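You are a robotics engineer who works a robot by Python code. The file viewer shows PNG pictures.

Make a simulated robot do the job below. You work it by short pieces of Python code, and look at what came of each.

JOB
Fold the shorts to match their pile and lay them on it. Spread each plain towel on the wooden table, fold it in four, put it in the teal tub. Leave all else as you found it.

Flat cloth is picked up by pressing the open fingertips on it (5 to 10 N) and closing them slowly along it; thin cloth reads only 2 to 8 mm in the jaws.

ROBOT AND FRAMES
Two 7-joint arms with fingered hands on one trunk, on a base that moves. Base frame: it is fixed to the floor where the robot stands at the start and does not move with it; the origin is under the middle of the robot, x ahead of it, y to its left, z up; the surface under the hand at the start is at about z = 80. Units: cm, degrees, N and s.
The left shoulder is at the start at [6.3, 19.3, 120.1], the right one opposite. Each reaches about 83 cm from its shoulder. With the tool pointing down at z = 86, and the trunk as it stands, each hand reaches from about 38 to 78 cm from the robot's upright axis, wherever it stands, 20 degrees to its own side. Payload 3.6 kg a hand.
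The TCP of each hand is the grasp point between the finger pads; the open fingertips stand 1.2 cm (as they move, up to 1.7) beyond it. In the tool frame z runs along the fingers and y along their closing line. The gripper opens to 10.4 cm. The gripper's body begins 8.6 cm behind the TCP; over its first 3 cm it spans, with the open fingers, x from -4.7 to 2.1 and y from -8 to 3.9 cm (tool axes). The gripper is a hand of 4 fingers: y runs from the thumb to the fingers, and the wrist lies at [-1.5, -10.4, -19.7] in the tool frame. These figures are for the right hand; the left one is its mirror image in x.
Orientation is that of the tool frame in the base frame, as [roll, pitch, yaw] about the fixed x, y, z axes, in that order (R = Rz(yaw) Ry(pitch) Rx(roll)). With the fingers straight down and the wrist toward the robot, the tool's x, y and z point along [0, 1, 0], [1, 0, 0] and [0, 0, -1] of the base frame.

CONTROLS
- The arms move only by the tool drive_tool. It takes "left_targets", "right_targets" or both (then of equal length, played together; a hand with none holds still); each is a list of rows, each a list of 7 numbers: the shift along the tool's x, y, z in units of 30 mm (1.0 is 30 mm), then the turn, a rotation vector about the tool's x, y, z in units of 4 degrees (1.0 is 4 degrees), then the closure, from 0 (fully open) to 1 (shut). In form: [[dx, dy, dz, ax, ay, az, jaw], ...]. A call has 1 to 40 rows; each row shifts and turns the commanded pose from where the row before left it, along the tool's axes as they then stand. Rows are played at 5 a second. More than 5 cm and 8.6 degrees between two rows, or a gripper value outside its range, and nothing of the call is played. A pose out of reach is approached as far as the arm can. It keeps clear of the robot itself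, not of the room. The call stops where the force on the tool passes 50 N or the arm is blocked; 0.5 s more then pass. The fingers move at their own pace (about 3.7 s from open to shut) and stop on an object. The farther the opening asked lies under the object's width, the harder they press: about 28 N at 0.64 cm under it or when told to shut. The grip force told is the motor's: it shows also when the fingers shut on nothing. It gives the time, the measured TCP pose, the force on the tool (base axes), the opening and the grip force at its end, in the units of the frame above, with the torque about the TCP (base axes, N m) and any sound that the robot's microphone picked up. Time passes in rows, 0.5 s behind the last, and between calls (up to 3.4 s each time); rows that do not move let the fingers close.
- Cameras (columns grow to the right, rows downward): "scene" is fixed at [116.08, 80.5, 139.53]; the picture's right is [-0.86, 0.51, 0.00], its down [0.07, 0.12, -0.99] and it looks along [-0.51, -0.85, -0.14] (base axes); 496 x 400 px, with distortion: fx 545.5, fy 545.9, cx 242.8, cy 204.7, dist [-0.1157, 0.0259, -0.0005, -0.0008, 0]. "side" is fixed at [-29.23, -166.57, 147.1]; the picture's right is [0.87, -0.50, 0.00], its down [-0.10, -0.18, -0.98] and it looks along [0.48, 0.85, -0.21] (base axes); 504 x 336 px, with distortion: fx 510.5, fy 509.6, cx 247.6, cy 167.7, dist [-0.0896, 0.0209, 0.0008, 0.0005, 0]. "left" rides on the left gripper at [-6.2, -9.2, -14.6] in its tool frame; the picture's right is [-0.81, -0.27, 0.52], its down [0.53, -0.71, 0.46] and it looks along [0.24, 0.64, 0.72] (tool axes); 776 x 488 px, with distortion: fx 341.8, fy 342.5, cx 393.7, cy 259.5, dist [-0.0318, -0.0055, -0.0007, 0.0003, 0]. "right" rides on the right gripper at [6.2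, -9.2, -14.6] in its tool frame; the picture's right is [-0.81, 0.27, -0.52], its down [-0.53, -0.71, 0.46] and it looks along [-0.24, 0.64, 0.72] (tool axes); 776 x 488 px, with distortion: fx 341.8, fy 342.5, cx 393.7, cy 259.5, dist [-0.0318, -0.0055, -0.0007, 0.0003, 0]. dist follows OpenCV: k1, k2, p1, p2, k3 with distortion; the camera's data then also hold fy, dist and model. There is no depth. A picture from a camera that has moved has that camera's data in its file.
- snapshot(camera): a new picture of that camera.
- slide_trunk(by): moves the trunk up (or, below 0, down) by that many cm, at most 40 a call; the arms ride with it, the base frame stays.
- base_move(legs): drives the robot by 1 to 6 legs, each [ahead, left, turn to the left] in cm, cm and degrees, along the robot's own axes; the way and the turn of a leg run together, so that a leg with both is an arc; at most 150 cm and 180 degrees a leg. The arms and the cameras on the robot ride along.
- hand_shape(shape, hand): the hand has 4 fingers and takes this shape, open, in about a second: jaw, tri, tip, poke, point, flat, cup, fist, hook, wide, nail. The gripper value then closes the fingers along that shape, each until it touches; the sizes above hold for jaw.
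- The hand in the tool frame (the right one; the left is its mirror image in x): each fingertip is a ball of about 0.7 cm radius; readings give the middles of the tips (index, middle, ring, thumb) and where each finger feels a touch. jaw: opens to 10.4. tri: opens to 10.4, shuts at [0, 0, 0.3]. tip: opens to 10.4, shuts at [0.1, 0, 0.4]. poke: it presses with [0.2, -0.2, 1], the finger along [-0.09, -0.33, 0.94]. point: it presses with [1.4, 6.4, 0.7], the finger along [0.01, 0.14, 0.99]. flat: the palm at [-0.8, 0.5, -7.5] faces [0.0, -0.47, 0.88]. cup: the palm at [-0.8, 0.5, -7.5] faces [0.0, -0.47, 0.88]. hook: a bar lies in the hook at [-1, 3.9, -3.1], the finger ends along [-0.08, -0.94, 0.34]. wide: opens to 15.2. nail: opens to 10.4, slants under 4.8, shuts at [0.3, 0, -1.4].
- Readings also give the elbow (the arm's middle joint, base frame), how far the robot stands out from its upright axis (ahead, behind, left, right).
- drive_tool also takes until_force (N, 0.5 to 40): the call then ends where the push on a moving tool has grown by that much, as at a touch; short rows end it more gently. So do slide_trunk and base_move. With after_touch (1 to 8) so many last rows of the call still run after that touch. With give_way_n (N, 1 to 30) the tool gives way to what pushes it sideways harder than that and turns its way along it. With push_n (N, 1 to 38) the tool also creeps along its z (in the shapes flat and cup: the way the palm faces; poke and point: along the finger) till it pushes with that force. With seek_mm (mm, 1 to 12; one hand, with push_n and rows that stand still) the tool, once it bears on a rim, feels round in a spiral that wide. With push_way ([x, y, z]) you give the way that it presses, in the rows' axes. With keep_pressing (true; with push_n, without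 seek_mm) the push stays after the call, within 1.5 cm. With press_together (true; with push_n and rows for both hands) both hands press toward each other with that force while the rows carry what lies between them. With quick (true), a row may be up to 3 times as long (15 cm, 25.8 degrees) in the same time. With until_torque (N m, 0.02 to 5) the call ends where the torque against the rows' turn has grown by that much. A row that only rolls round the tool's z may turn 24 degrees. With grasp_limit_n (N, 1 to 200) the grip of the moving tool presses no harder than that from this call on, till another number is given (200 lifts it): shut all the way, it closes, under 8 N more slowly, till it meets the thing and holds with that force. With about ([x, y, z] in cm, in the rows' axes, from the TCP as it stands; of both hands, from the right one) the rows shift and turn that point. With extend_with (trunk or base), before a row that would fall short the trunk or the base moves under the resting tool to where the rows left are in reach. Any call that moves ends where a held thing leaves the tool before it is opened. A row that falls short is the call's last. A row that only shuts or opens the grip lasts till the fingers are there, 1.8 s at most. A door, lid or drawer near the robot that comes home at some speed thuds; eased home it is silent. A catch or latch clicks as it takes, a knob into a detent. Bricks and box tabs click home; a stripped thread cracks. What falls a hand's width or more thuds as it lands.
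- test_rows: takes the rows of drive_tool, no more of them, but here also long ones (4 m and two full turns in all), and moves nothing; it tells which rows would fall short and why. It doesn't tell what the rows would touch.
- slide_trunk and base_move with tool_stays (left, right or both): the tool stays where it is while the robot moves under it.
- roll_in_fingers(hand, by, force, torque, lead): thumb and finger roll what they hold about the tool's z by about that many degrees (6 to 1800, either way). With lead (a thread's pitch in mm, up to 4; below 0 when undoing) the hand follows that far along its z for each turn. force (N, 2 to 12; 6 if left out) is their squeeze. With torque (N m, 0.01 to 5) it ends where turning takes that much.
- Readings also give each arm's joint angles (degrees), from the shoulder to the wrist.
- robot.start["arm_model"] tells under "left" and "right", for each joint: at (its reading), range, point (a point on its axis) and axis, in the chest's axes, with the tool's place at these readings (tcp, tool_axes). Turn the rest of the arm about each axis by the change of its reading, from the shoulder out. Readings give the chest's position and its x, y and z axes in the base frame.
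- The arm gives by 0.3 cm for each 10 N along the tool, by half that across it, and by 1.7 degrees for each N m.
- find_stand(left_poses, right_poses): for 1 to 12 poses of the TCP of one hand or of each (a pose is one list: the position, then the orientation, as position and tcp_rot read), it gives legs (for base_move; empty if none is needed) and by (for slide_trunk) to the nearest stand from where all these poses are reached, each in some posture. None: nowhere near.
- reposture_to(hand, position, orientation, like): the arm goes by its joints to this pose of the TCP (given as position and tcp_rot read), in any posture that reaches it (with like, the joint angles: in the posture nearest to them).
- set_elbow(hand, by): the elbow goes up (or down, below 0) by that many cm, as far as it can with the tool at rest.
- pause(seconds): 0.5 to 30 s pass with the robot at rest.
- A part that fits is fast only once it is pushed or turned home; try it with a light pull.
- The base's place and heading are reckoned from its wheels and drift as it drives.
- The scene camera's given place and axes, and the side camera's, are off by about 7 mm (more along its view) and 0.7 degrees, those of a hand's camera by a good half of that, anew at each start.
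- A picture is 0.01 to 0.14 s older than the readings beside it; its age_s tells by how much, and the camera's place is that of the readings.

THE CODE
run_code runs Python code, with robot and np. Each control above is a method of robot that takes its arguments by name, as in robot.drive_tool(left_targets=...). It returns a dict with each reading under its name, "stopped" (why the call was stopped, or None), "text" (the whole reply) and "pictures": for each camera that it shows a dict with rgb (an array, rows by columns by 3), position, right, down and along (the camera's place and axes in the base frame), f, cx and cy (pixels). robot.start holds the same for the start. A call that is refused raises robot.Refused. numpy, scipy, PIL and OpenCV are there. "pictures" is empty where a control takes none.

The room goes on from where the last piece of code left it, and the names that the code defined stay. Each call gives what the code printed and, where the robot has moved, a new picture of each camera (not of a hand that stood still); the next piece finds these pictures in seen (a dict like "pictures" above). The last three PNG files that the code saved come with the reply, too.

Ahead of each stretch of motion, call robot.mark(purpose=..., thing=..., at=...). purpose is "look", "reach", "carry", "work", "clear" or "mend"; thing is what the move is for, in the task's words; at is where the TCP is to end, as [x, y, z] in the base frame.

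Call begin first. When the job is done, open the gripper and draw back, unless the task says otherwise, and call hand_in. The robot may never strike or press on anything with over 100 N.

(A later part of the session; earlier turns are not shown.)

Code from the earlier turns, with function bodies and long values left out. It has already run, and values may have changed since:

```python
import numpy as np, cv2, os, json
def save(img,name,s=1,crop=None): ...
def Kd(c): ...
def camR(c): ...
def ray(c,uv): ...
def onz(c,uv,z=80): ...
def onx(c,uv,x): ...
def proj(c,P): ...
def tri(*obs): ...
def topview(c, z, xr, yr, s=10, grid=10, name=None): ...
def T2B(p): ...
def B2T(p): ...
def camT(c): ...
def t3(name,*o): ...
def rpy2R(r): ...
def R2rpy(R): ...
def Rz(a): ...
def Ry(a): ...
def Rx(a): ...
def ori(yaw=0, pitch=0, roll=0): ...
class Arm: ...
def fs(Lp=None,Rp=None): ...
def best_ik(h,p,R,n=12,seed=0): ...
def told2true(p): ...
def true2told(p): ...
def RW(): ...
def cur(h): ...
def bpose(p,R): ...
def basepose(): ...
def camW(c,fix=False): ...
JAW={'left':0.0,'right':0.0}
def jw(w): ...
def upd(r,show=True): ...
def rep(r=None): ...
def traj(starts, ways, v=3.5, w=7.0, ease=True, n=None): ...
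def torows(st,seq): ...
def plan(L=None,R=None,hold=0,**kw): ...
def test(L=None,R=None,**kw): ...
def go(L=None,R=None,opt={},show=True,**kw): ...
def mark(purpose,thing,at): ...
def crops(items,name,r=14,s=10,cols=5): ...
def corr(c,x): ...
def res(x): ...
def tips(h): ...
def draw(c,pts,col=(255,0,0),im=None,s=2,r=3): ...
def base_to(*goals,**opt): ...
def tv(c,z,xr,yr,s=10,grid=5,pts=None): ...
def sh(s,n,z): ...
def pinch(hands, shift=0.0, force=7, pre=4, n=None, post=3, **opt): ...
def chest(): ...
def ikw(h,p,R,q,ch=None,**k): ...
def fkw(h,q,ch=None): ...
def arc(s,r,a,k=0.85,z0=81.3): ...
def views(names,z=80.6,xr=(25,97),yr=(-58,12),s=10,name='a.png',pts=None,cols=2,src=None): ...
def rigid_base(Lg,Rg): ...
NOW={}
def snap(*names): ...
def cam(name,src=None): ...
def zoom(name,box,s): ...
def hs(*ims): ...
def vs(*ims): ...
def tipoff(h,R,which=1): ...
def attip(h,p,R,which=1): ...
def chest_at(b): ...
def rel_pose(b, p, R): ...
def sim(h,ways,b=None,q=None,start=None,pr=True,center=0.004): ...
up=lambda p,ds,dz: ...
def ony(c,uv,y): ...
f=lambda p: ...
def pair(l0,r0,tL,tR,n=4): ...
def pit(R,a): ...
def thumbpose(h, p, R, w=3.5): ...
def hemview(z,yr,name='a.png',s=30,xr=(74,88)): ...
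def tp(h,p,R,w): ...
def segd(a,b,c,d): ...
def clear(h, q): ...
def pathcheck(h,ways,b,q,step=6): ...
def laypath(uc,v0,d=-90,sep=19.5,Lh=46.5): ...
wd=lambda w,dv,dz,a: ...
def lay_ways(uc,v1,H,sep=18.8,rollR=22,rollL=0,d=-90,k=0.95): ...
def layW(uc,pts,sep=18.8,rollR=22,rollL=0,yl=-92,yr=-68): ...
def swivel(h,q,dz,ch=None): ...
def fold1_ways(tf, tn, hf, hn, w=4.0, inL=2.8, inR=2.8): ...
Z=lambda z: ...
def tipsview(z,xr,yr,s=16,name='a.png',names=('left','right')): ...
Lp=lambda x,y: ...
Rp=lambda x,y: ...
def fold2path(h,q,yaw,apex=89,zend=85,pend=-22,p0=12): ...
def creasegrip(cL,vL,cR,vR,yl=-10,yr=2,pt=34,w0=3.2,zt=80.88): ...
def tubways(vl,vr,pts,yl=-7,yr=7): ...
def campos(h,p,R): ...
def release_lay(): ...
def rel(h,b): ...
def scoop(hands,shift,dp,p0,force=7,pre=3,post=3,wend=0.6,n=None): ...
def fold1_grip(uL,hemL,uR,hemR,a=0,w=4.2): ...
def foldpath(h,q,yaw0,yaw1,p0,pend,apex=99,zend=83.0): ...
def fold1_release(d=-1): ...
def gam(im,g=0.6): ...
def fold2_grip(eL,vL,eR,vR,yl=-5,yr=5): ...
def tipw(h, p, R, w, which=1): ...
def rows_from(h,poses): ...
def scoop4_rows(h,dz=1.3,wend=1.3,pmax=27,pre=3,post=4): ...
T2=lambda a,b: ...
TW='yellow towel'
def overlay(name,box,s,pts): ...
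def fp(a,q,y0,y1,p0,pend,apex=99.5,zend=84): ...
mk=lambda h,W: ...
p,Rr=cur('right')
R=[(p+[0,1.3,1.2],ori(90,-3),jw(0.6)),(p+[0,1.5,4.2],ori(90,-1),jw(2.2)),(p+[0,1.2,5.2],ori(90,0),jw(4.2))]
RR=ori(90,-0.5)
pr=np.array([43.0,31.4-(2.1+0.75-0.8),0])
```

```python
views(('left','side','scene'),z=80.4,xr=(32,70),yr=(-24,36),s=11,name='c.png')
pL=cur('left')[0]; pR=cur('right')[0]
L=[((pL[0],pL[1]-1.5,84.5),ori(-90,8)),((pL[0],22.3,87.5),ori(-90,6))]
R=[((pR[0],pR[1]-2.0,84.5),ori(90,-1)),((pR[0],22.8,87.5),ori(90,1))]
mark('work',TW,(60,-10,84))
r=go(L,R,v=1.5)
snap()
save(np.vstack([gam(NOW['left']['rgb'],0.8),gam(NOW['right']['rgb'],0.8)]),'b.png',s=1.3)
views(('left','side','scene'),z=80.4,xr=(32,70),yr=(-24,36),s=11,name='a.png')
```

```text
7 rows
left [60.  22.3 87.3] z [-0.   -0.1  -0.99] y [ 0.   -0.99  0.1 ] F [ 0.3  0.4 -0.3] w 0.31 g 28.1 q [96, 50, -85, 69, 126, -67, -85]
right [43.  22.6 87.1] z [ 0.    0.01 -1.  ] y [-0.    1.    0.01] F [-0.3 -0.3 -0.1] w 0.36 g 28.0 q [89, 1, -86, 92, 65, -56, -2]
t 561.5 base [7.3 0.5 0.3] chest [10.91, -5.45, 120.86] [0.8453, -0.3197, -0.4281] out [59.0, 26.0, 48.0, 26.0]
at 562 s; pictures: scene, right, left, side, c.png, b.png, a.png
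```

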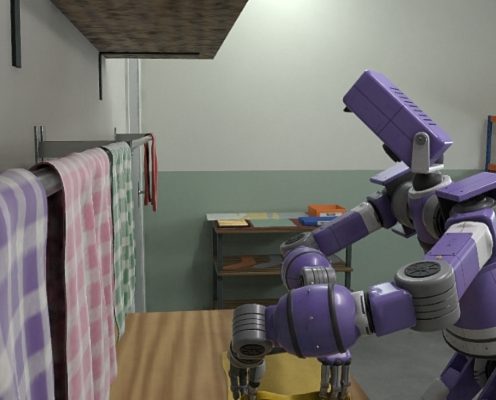

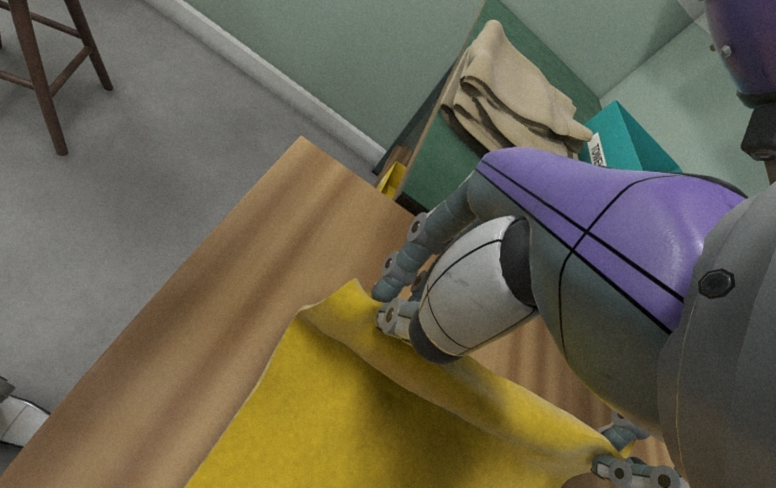

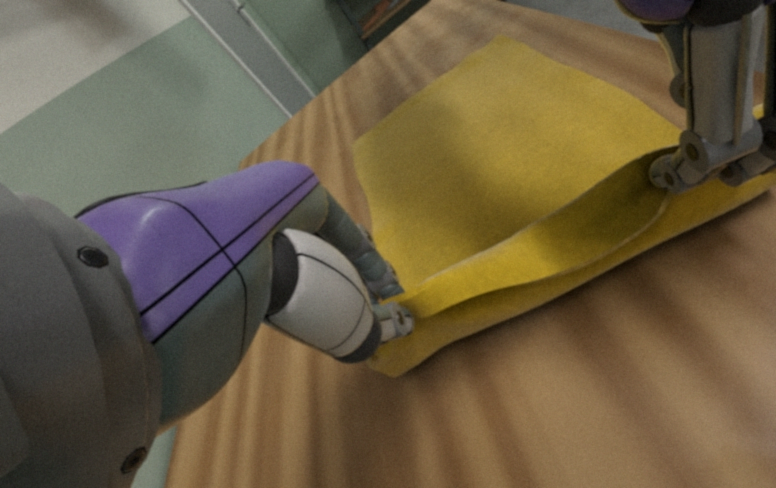

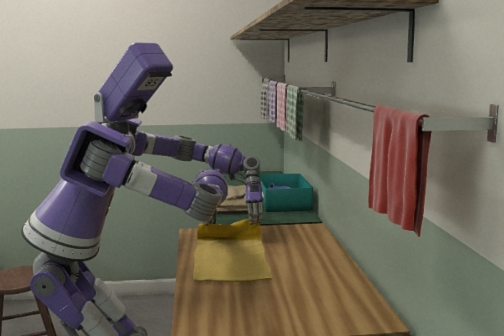

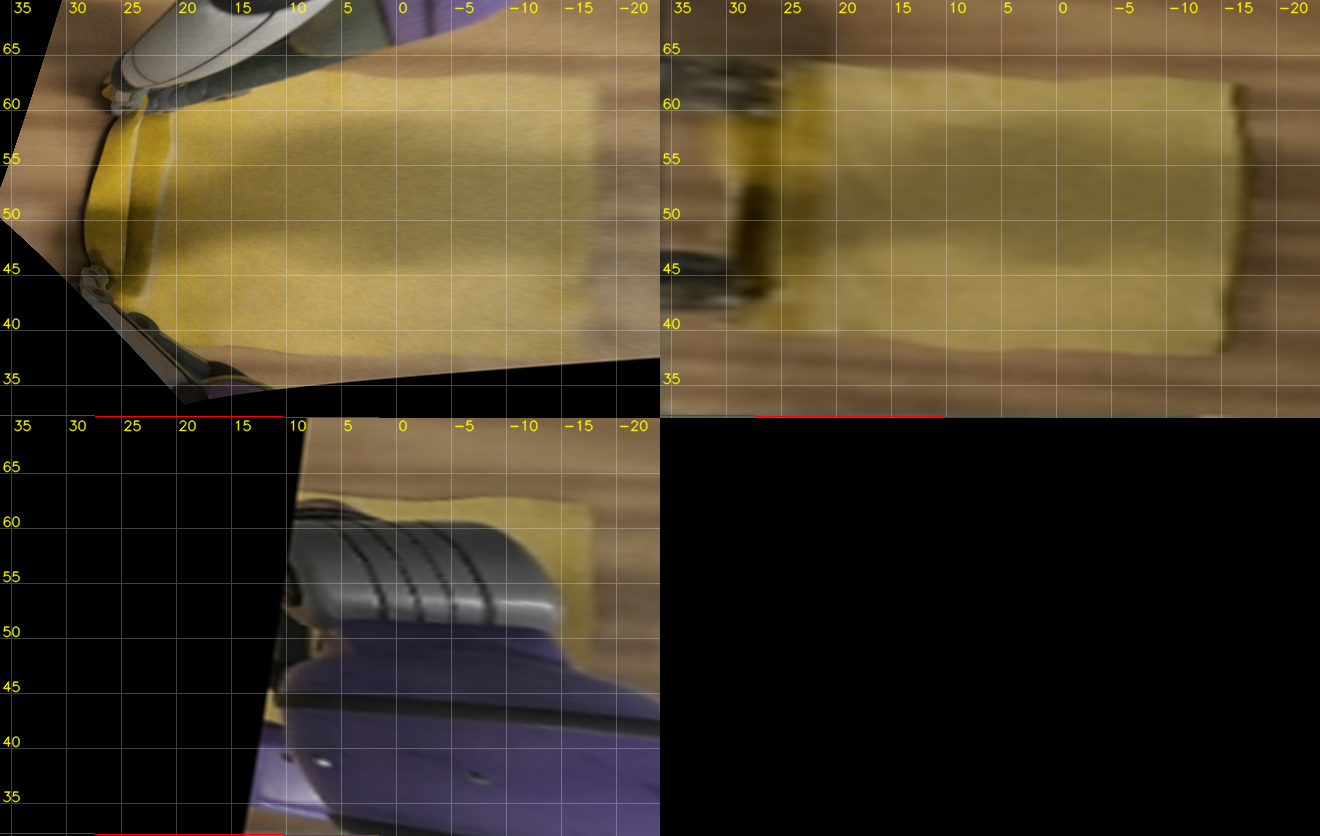

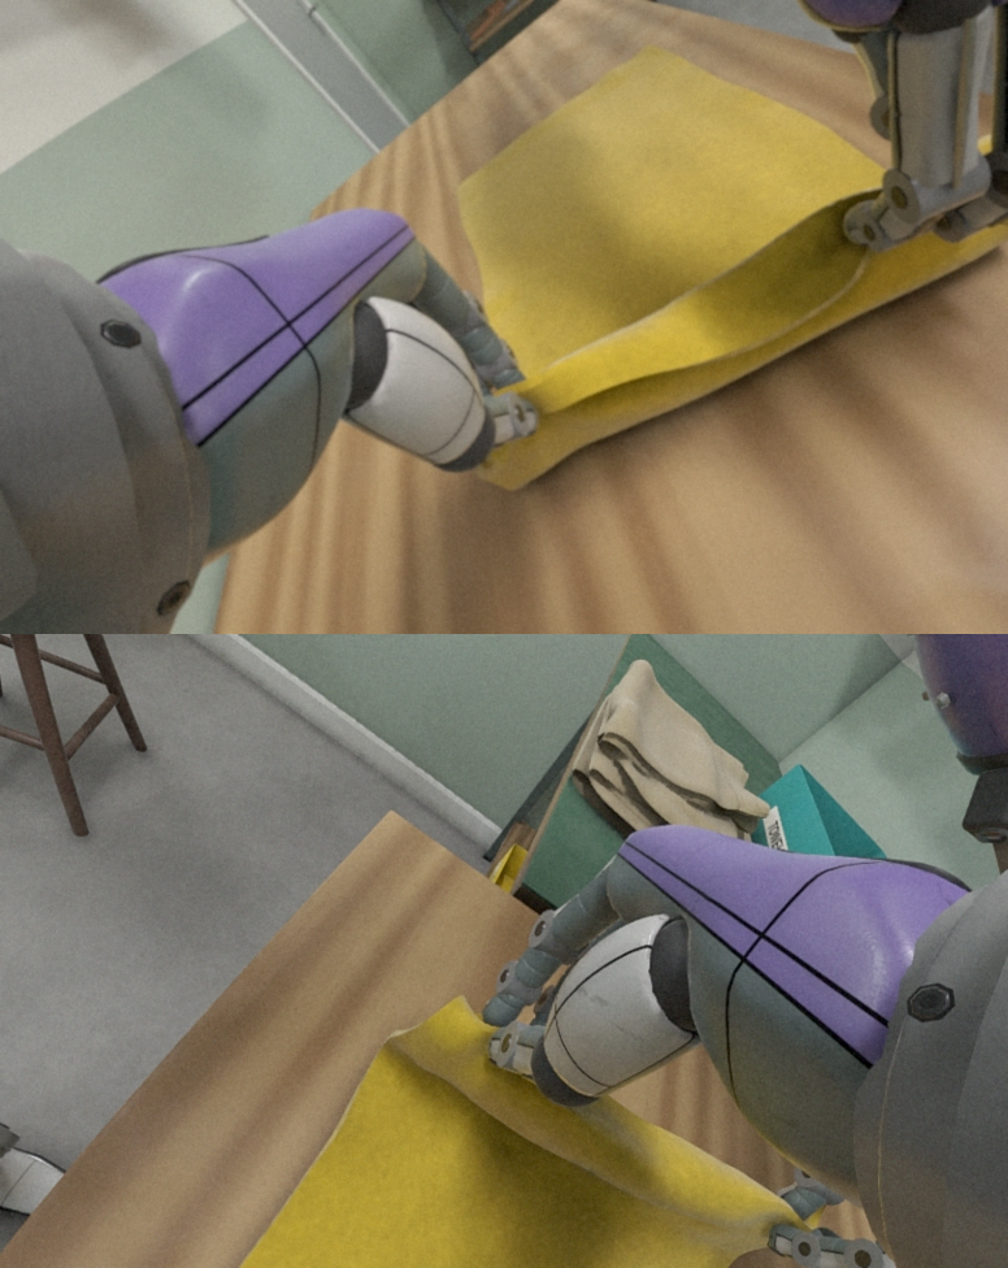

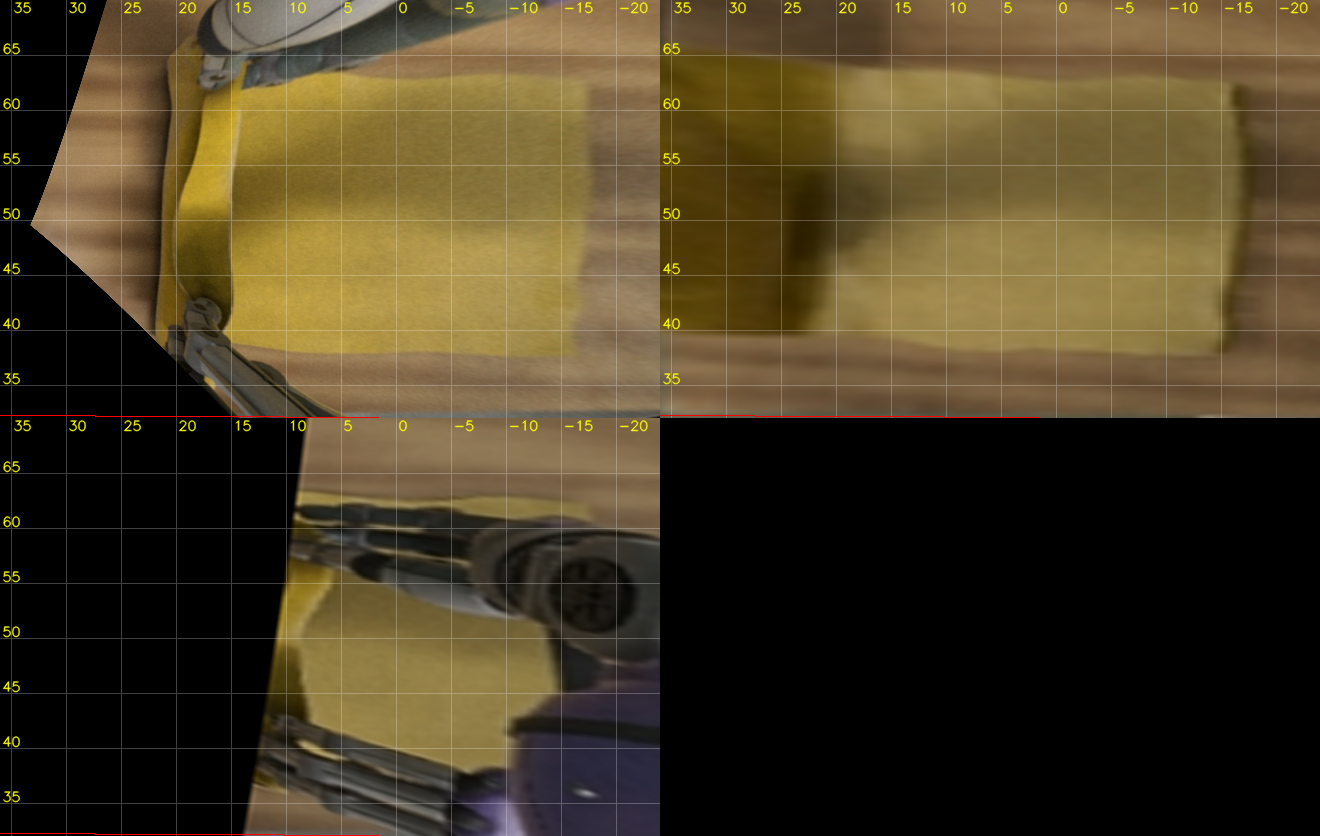

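```python
def fp2(h,q,yaw,p0,pend,apex=99.0,zend=84):
    a=cur(h)[0]; q=np.array([q[0],q[1],zend]); out=[]
    for t,z,f in ((0.41,apex-1.0,0.35),(0.56,apex,0.5),(0.89,zend+4.5,0.95),(1,zend,1)):
        m=a+(q-a)*t; out.append((np.array([m[0],m[1],z]),ori(yaw,p0+(pend-p0)*f)))
    return out
L=fp2('left',(58.9,-11.2),-90,6,-18,zend=83.6); R=fp2('right',(41.7,-10.8),90,1,18,zend=83.6)
r=test(L,R,v=2.2)
if 'every row' in r['text']:
    r=go(L,R,v=2.2)
    snap()
    save(np.vstack([gam(NOW['left']['rgb'],0.8),gam(NOW['right']['rgb'],0.8)]),'b.png',s=1.3)
    views(('left','right','side','scene'),z=80.6,xr=(32,70),yr=(-26,16),s=15,name='a.png',pts=np.vstack([tips('left'),tips('right')]))
```

```text
22 rows: every row is in reach
left fingertips at the last pose, as now bent (base frame): [[50.7, -33.9, 82.8], [52.2, -33.9, 83.2], [53.8, -34.4, 83.3], [51.2, -32.8, 83.5]]
right fingertips at the last pose, as now bent (base frame): [[35.0, -25.3, 83.4], [36.7, -26.2, 83.4], [38.0, -27.3, 83.6], [35.2, -26.8, 83.4]]
22 rows
left [ 58.9 -11.2  83.6] z [ 0.01  0.31 -0.95] y [-0.   -0.95 -0.31] F [ 0.7  0.2 -0.1] w 0.31 g 28.1 q [104, -4, -101, 54, 98, -59, -36]
right [ 41.7 -10.8  83.5] z [ 0.    0.31 -0.95] y [-0.    0.95  0.31] F [ 0.3  0.  -0.1] w 0.27 g 27.7 q [63, 65, -69, 114, 114, -40, -73]
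t 566.4 base [7.3 0.5 0.3] chest [10.91, -5.43, 120.91] [0.8456, -0.3198, -0.4274] out [59.0, 26.0, 26.0, 54.0]
at 566 s; pictures: scene, right, left, side, b.png, a.png
```

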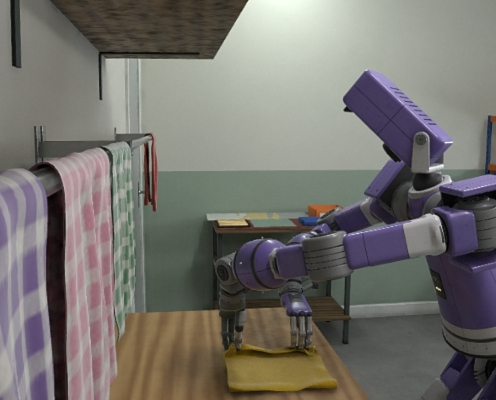

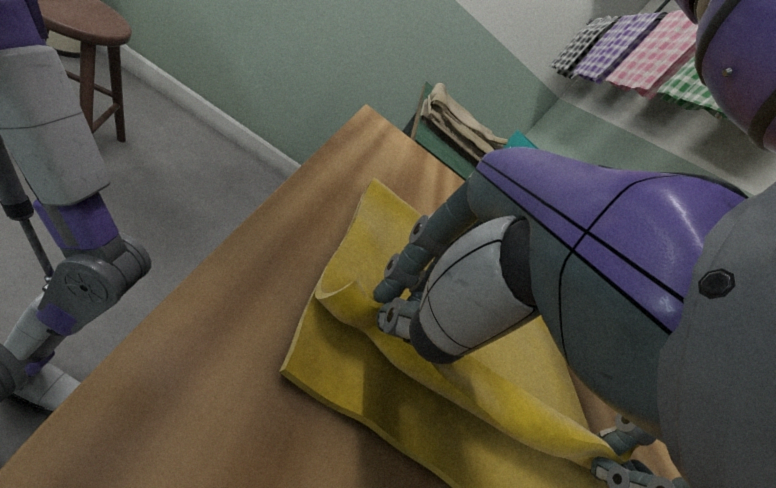

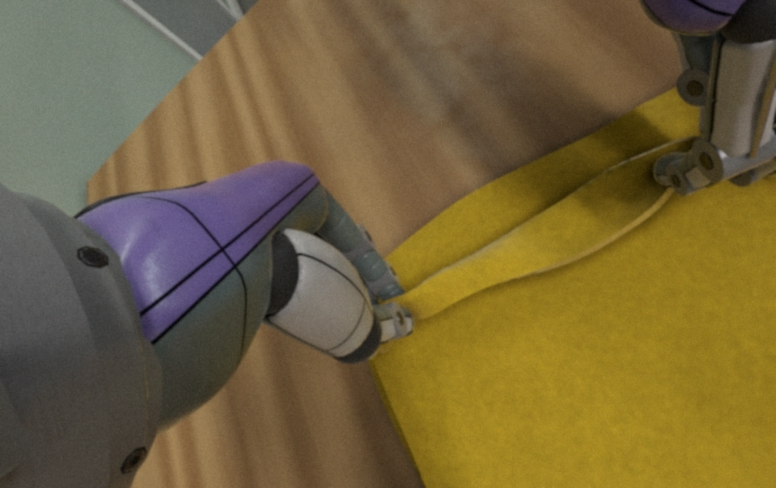

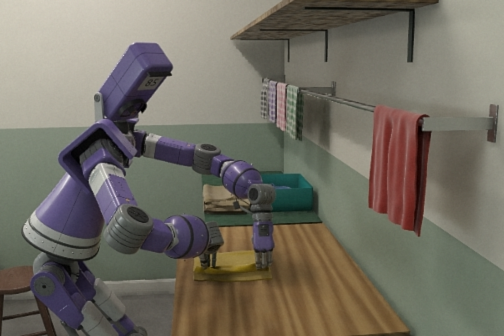

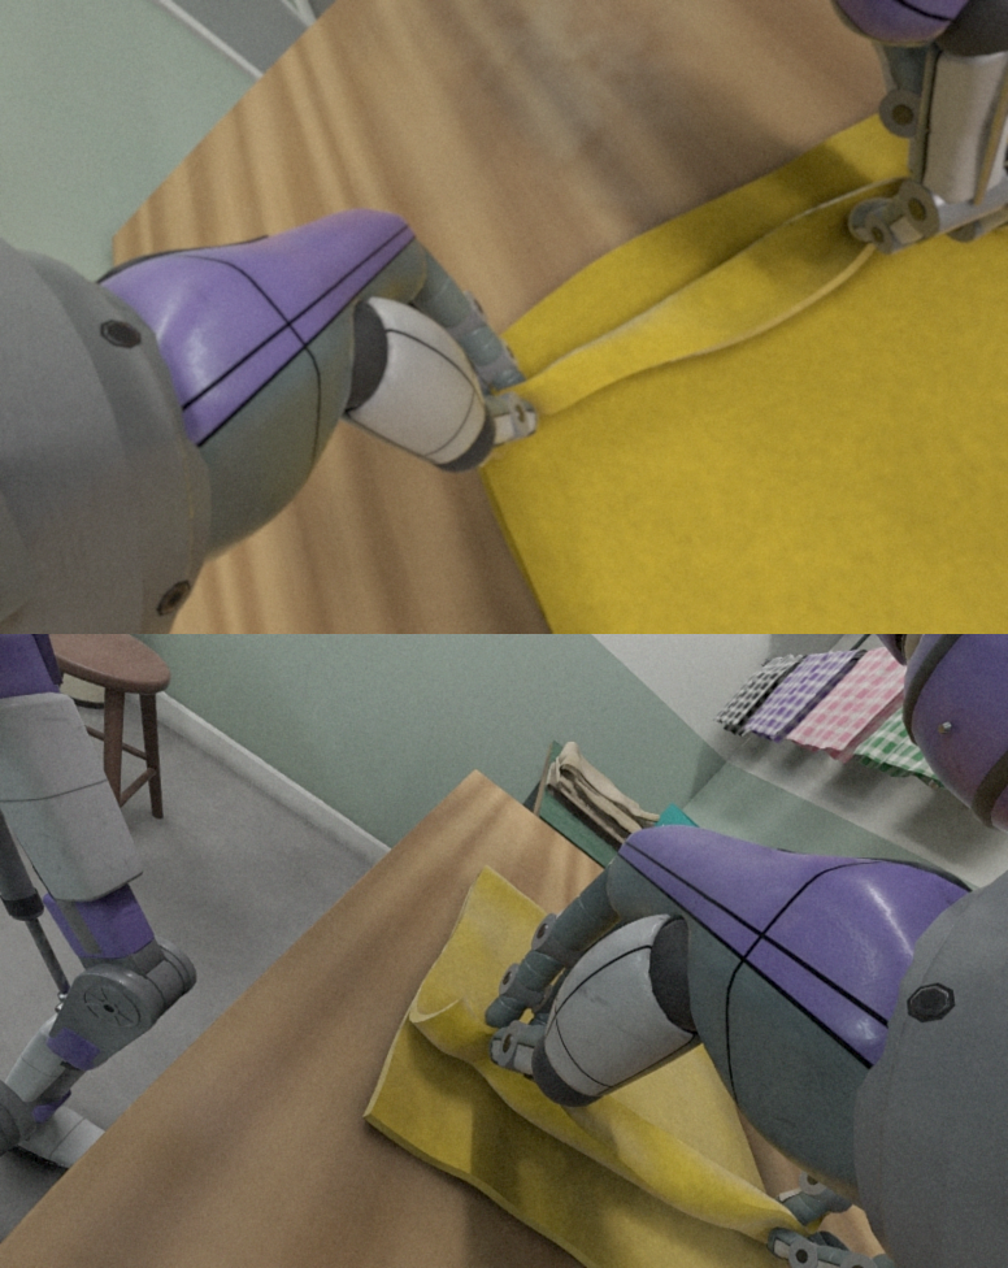

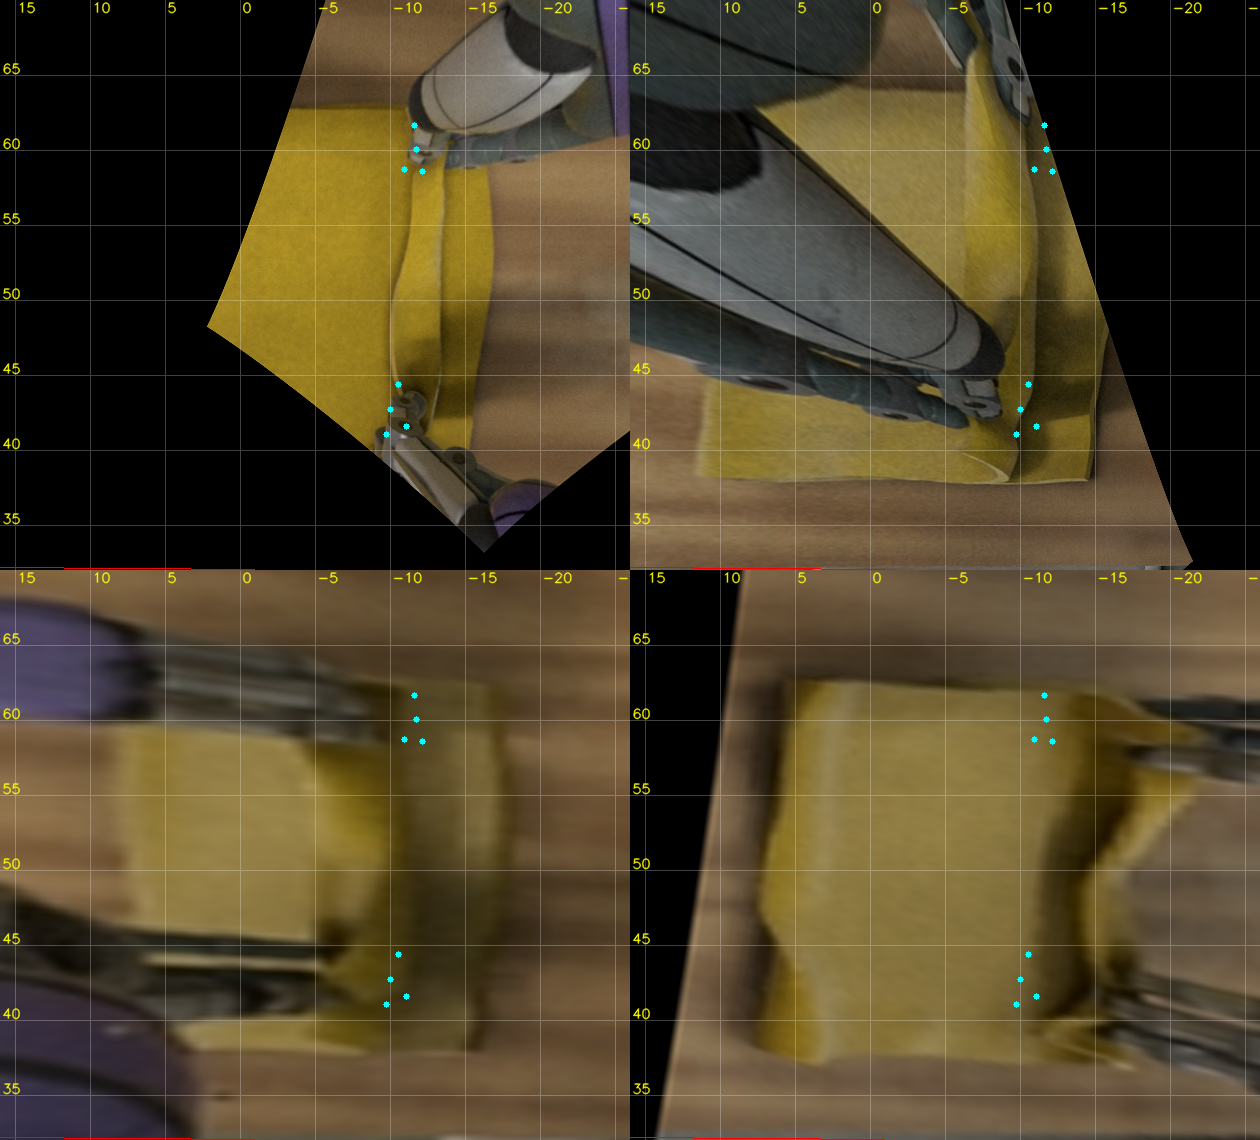

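```python
W={}
for h,y,s in (('left',-90,-1),('right',90,1)):
    p,Rr=cur(h)
    W[h]=[(p+[0,-0.6,0.3],ori(y,s*15),jw(1.6)),(p+[0,-1.6,1.2],ori(y,s*6),jw(4.5))]
mark('clear',TW,W['left'][-1][0])
r=go(W['left'],W['right'],n=7,ease=False,hold=1)
snap(); print(tips('left').round(1),tips('right').round(1))
save(np.vstack([gam(NOW['left']['rgb'],0.8),gam(NOW['right']['rgb'],0.8)]),'b.png',s=1.3)
views(('left','right','side','scene'),z=80.8,xr=(32,70),yr=(-26,16),s=15,name='a.png',pts=np.vstack([tips('left'),tips('right')]))
```

```text
8 rows
left [ 58.9 -12.8  84.8] z [-0.01  0.11 -0.99] y [ 0.   -0.99 -0.11] F [ 0.4  0.4 -0.1] w 4.22 g 0.1 q [99, 2, -92, 59, 97, -54, -40]
right [ 41.7 -12.3  84.6] z [-0.01  0.11 -0.99] y [0.   0.99 0.11] F [ 0.   0.  -0.1] w 4.52 g 0.0 q [72, 65, -73, 120, 96, -47, -51]
t 568.4 base [7.3 0.5 0.3] chest [10.92, -5.45, 120.86] [0.8453, -0.3197, -0.4281] out [59.0, 26.0, 26.0, 54.0]
[[ 58.2 -15.6  84. ]
 [ 60.  -15.8  84. ]
 [ 61.7 -15.8  84.4]
 [ 58.9  -9.9  84.8]] [[ 41.1  -9.3  84.6]
 [ 42.8  -9.3  84.7]
 [ 44.5  -9.4  84.9]
 [ 41.7 -15.3  84. ]]
at 568 s; pictures: scene, right, left, side, b.png, a.png
```

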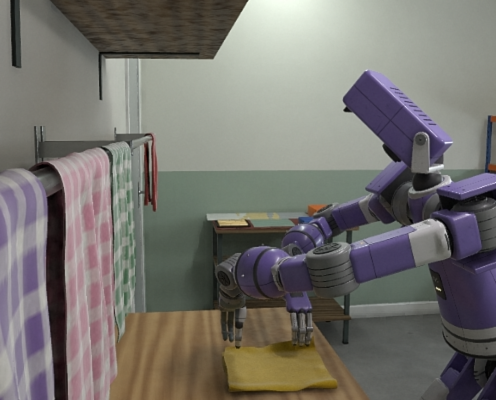

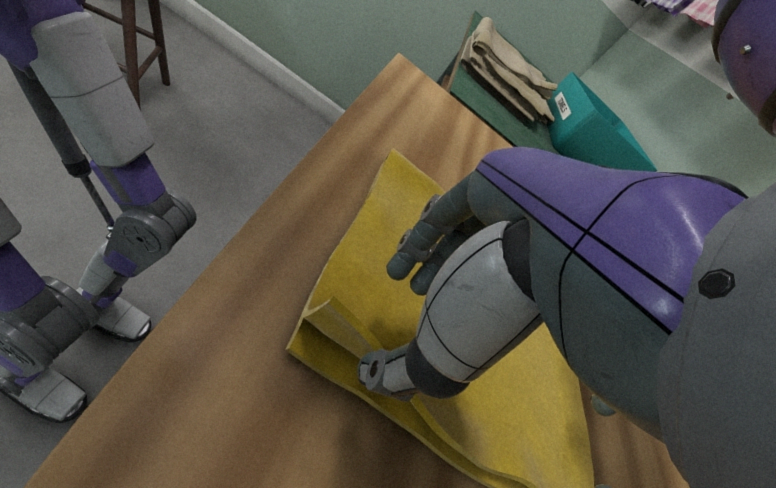

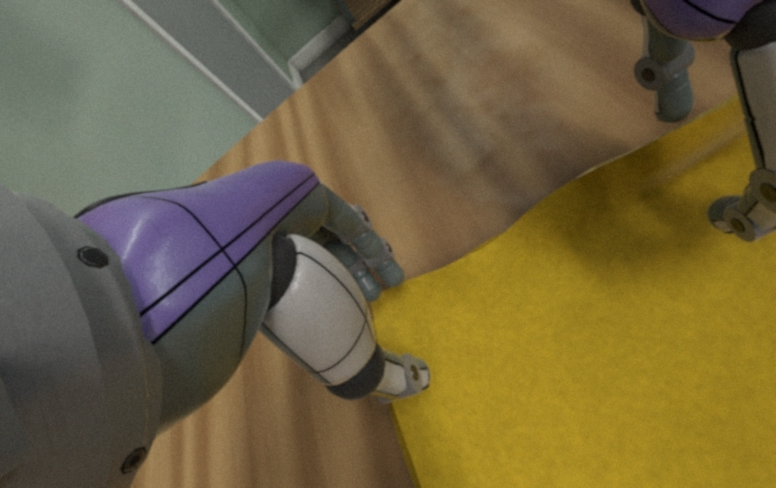

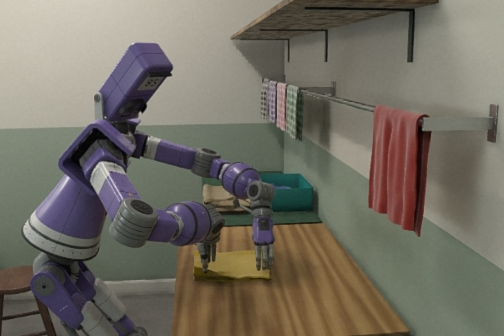

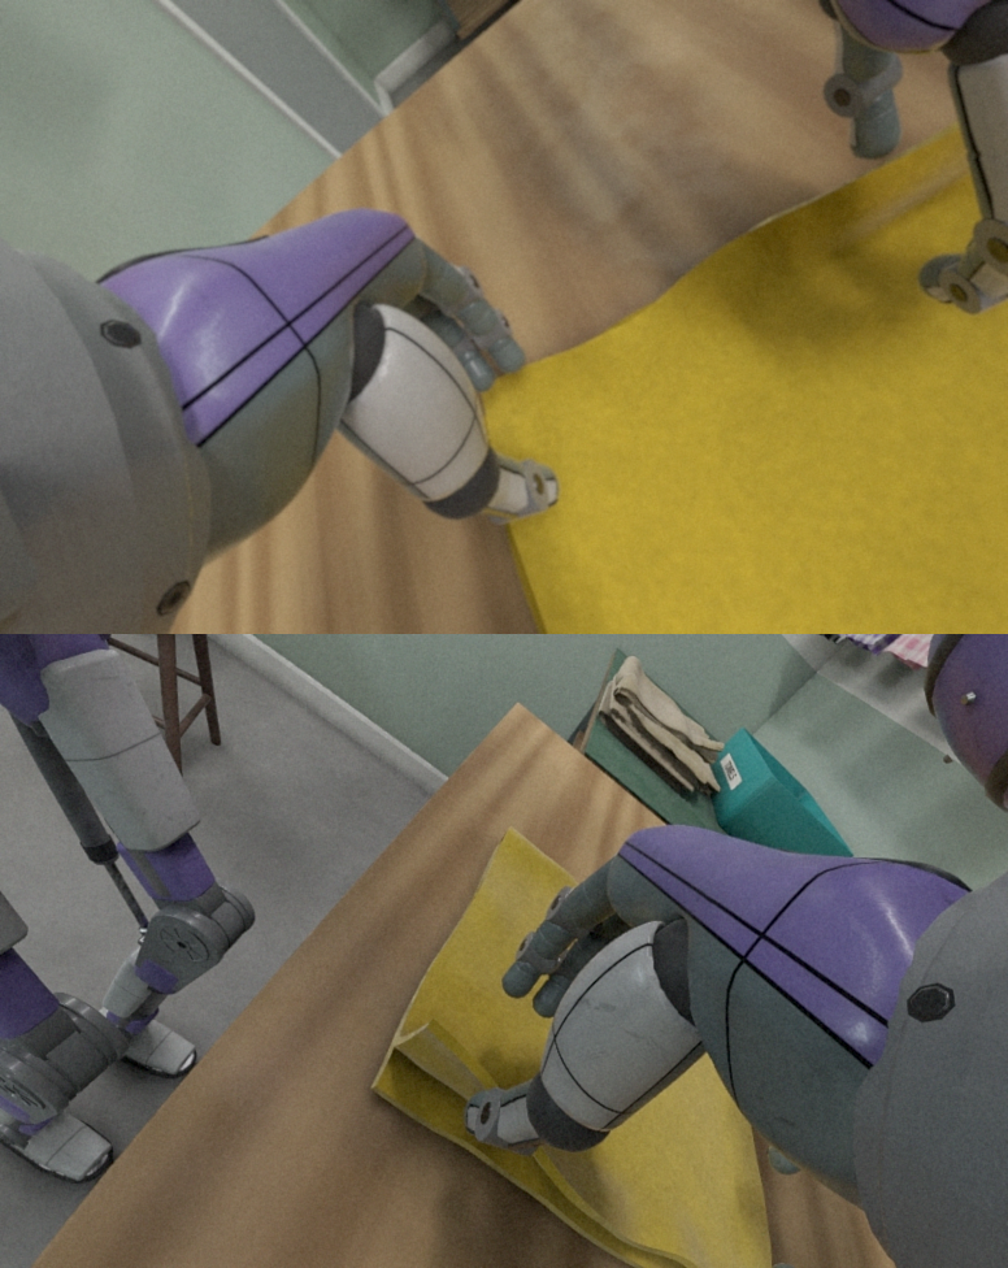

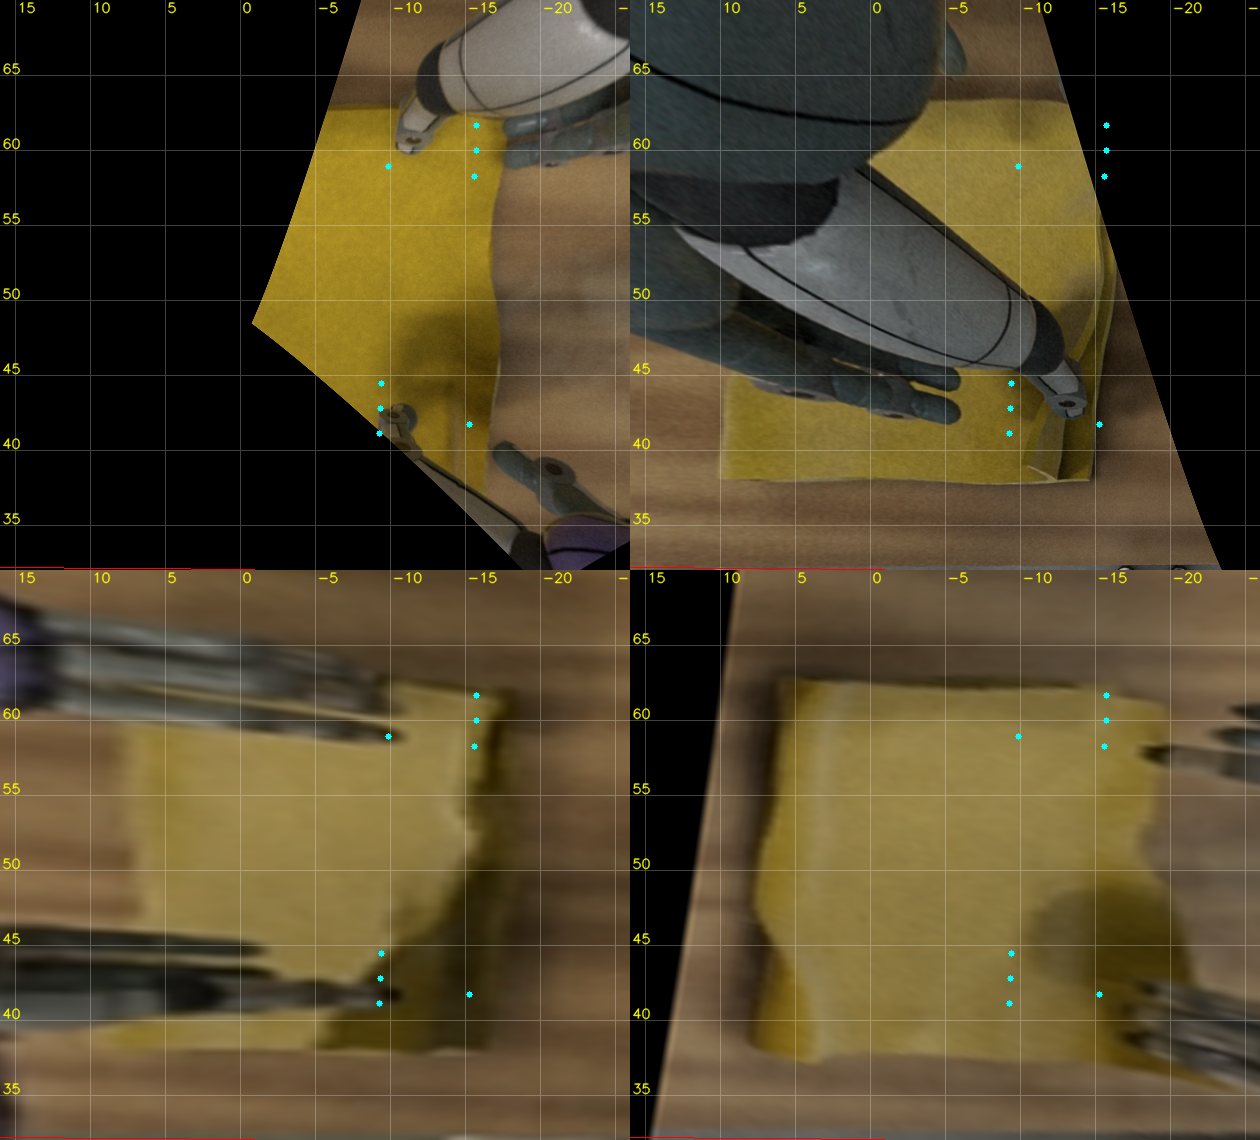

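```python
Rr=ori(90,-8)
R=[tipw('right',(41.9,-10.5,83.0),ori(90,-2),4.5),tipw('right',(41.6,-13.3,82.6),Rr,4.3),tipw('right',(41.6,-15.0,82.3),Rr,4.2),tipw('right',(41.8,-16.0,84.5),Rr,4.2)]
p,Rl=cur('left')
L=[(p+[0,0.3,1.5],ori(-90,-4),jw(4.4)),(p+[0,1,3],ori(-85,-2),jw(4.3)),(p+[0,2,4],ori(-80,0),jw(4.2)),(p+[-0.5,3,5],ori(-72,0),jw(4.2))]
r=test(L,R,v=1.2)
if 'every row' in r['text']:
    mark('work',TW,R[-2][0])
    r=go(L,R,v=1.2)
    snap()
    save(np.vstack([gam(NOW['left']['rgb'],0.8),gam(NOW['right']['rgb'],0.8)]),'b.png',s=1.3)
    views(('left','right','side','scene'),z=80.8,xr=(32,70),yr=(-26,16),s=15,name='a.png',pts=np.vstack([tips('left'),tips('right')]))
```

```text
9 rows: every row is in reach
left fingertips at the last pose, as now bent (base frame): [[50.6, -34.5, 89.3], [52.3, -34.7, 89.3], [54.0, -34.7, 89.7], [51.6, -28.6, 89.4]]
right fingertips at the last pose, as now bent (base frame): [[32.1, -30.8, 84.5], [33.7, -31.3, 84.6], [35.2, -31.9, 84.9], [30.5, -36.5, 85.4]]
9 rows
left [58.5 -9.8 89.8] z [ 0.  0. -1.] y [ 0.31 -0.95 -0.  ] F [ 0.6  0.4 -0.1] w 4.22 g 0.0 q [105, 17, -94, 84, 84, -45, -6]
right [ 40.7 -18.8  85.3] z [ 0.   -0.14 -0.99] y [-0.    0.99 -0.14] F [0.  0.  0.2] w 4.35 g 0.1 q [76, 71, -74, 125, 87, -57, -44]
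t 570.5 base [7.3 0.5 0.3] chest [10.9, -5.44, 120.9] [0.8456, -0.3198, -0.4275] out [57.0, 26.0, 32.0, 55.0]
at 571 s; pictures: scene, right, left, side, b.png, a.png
```

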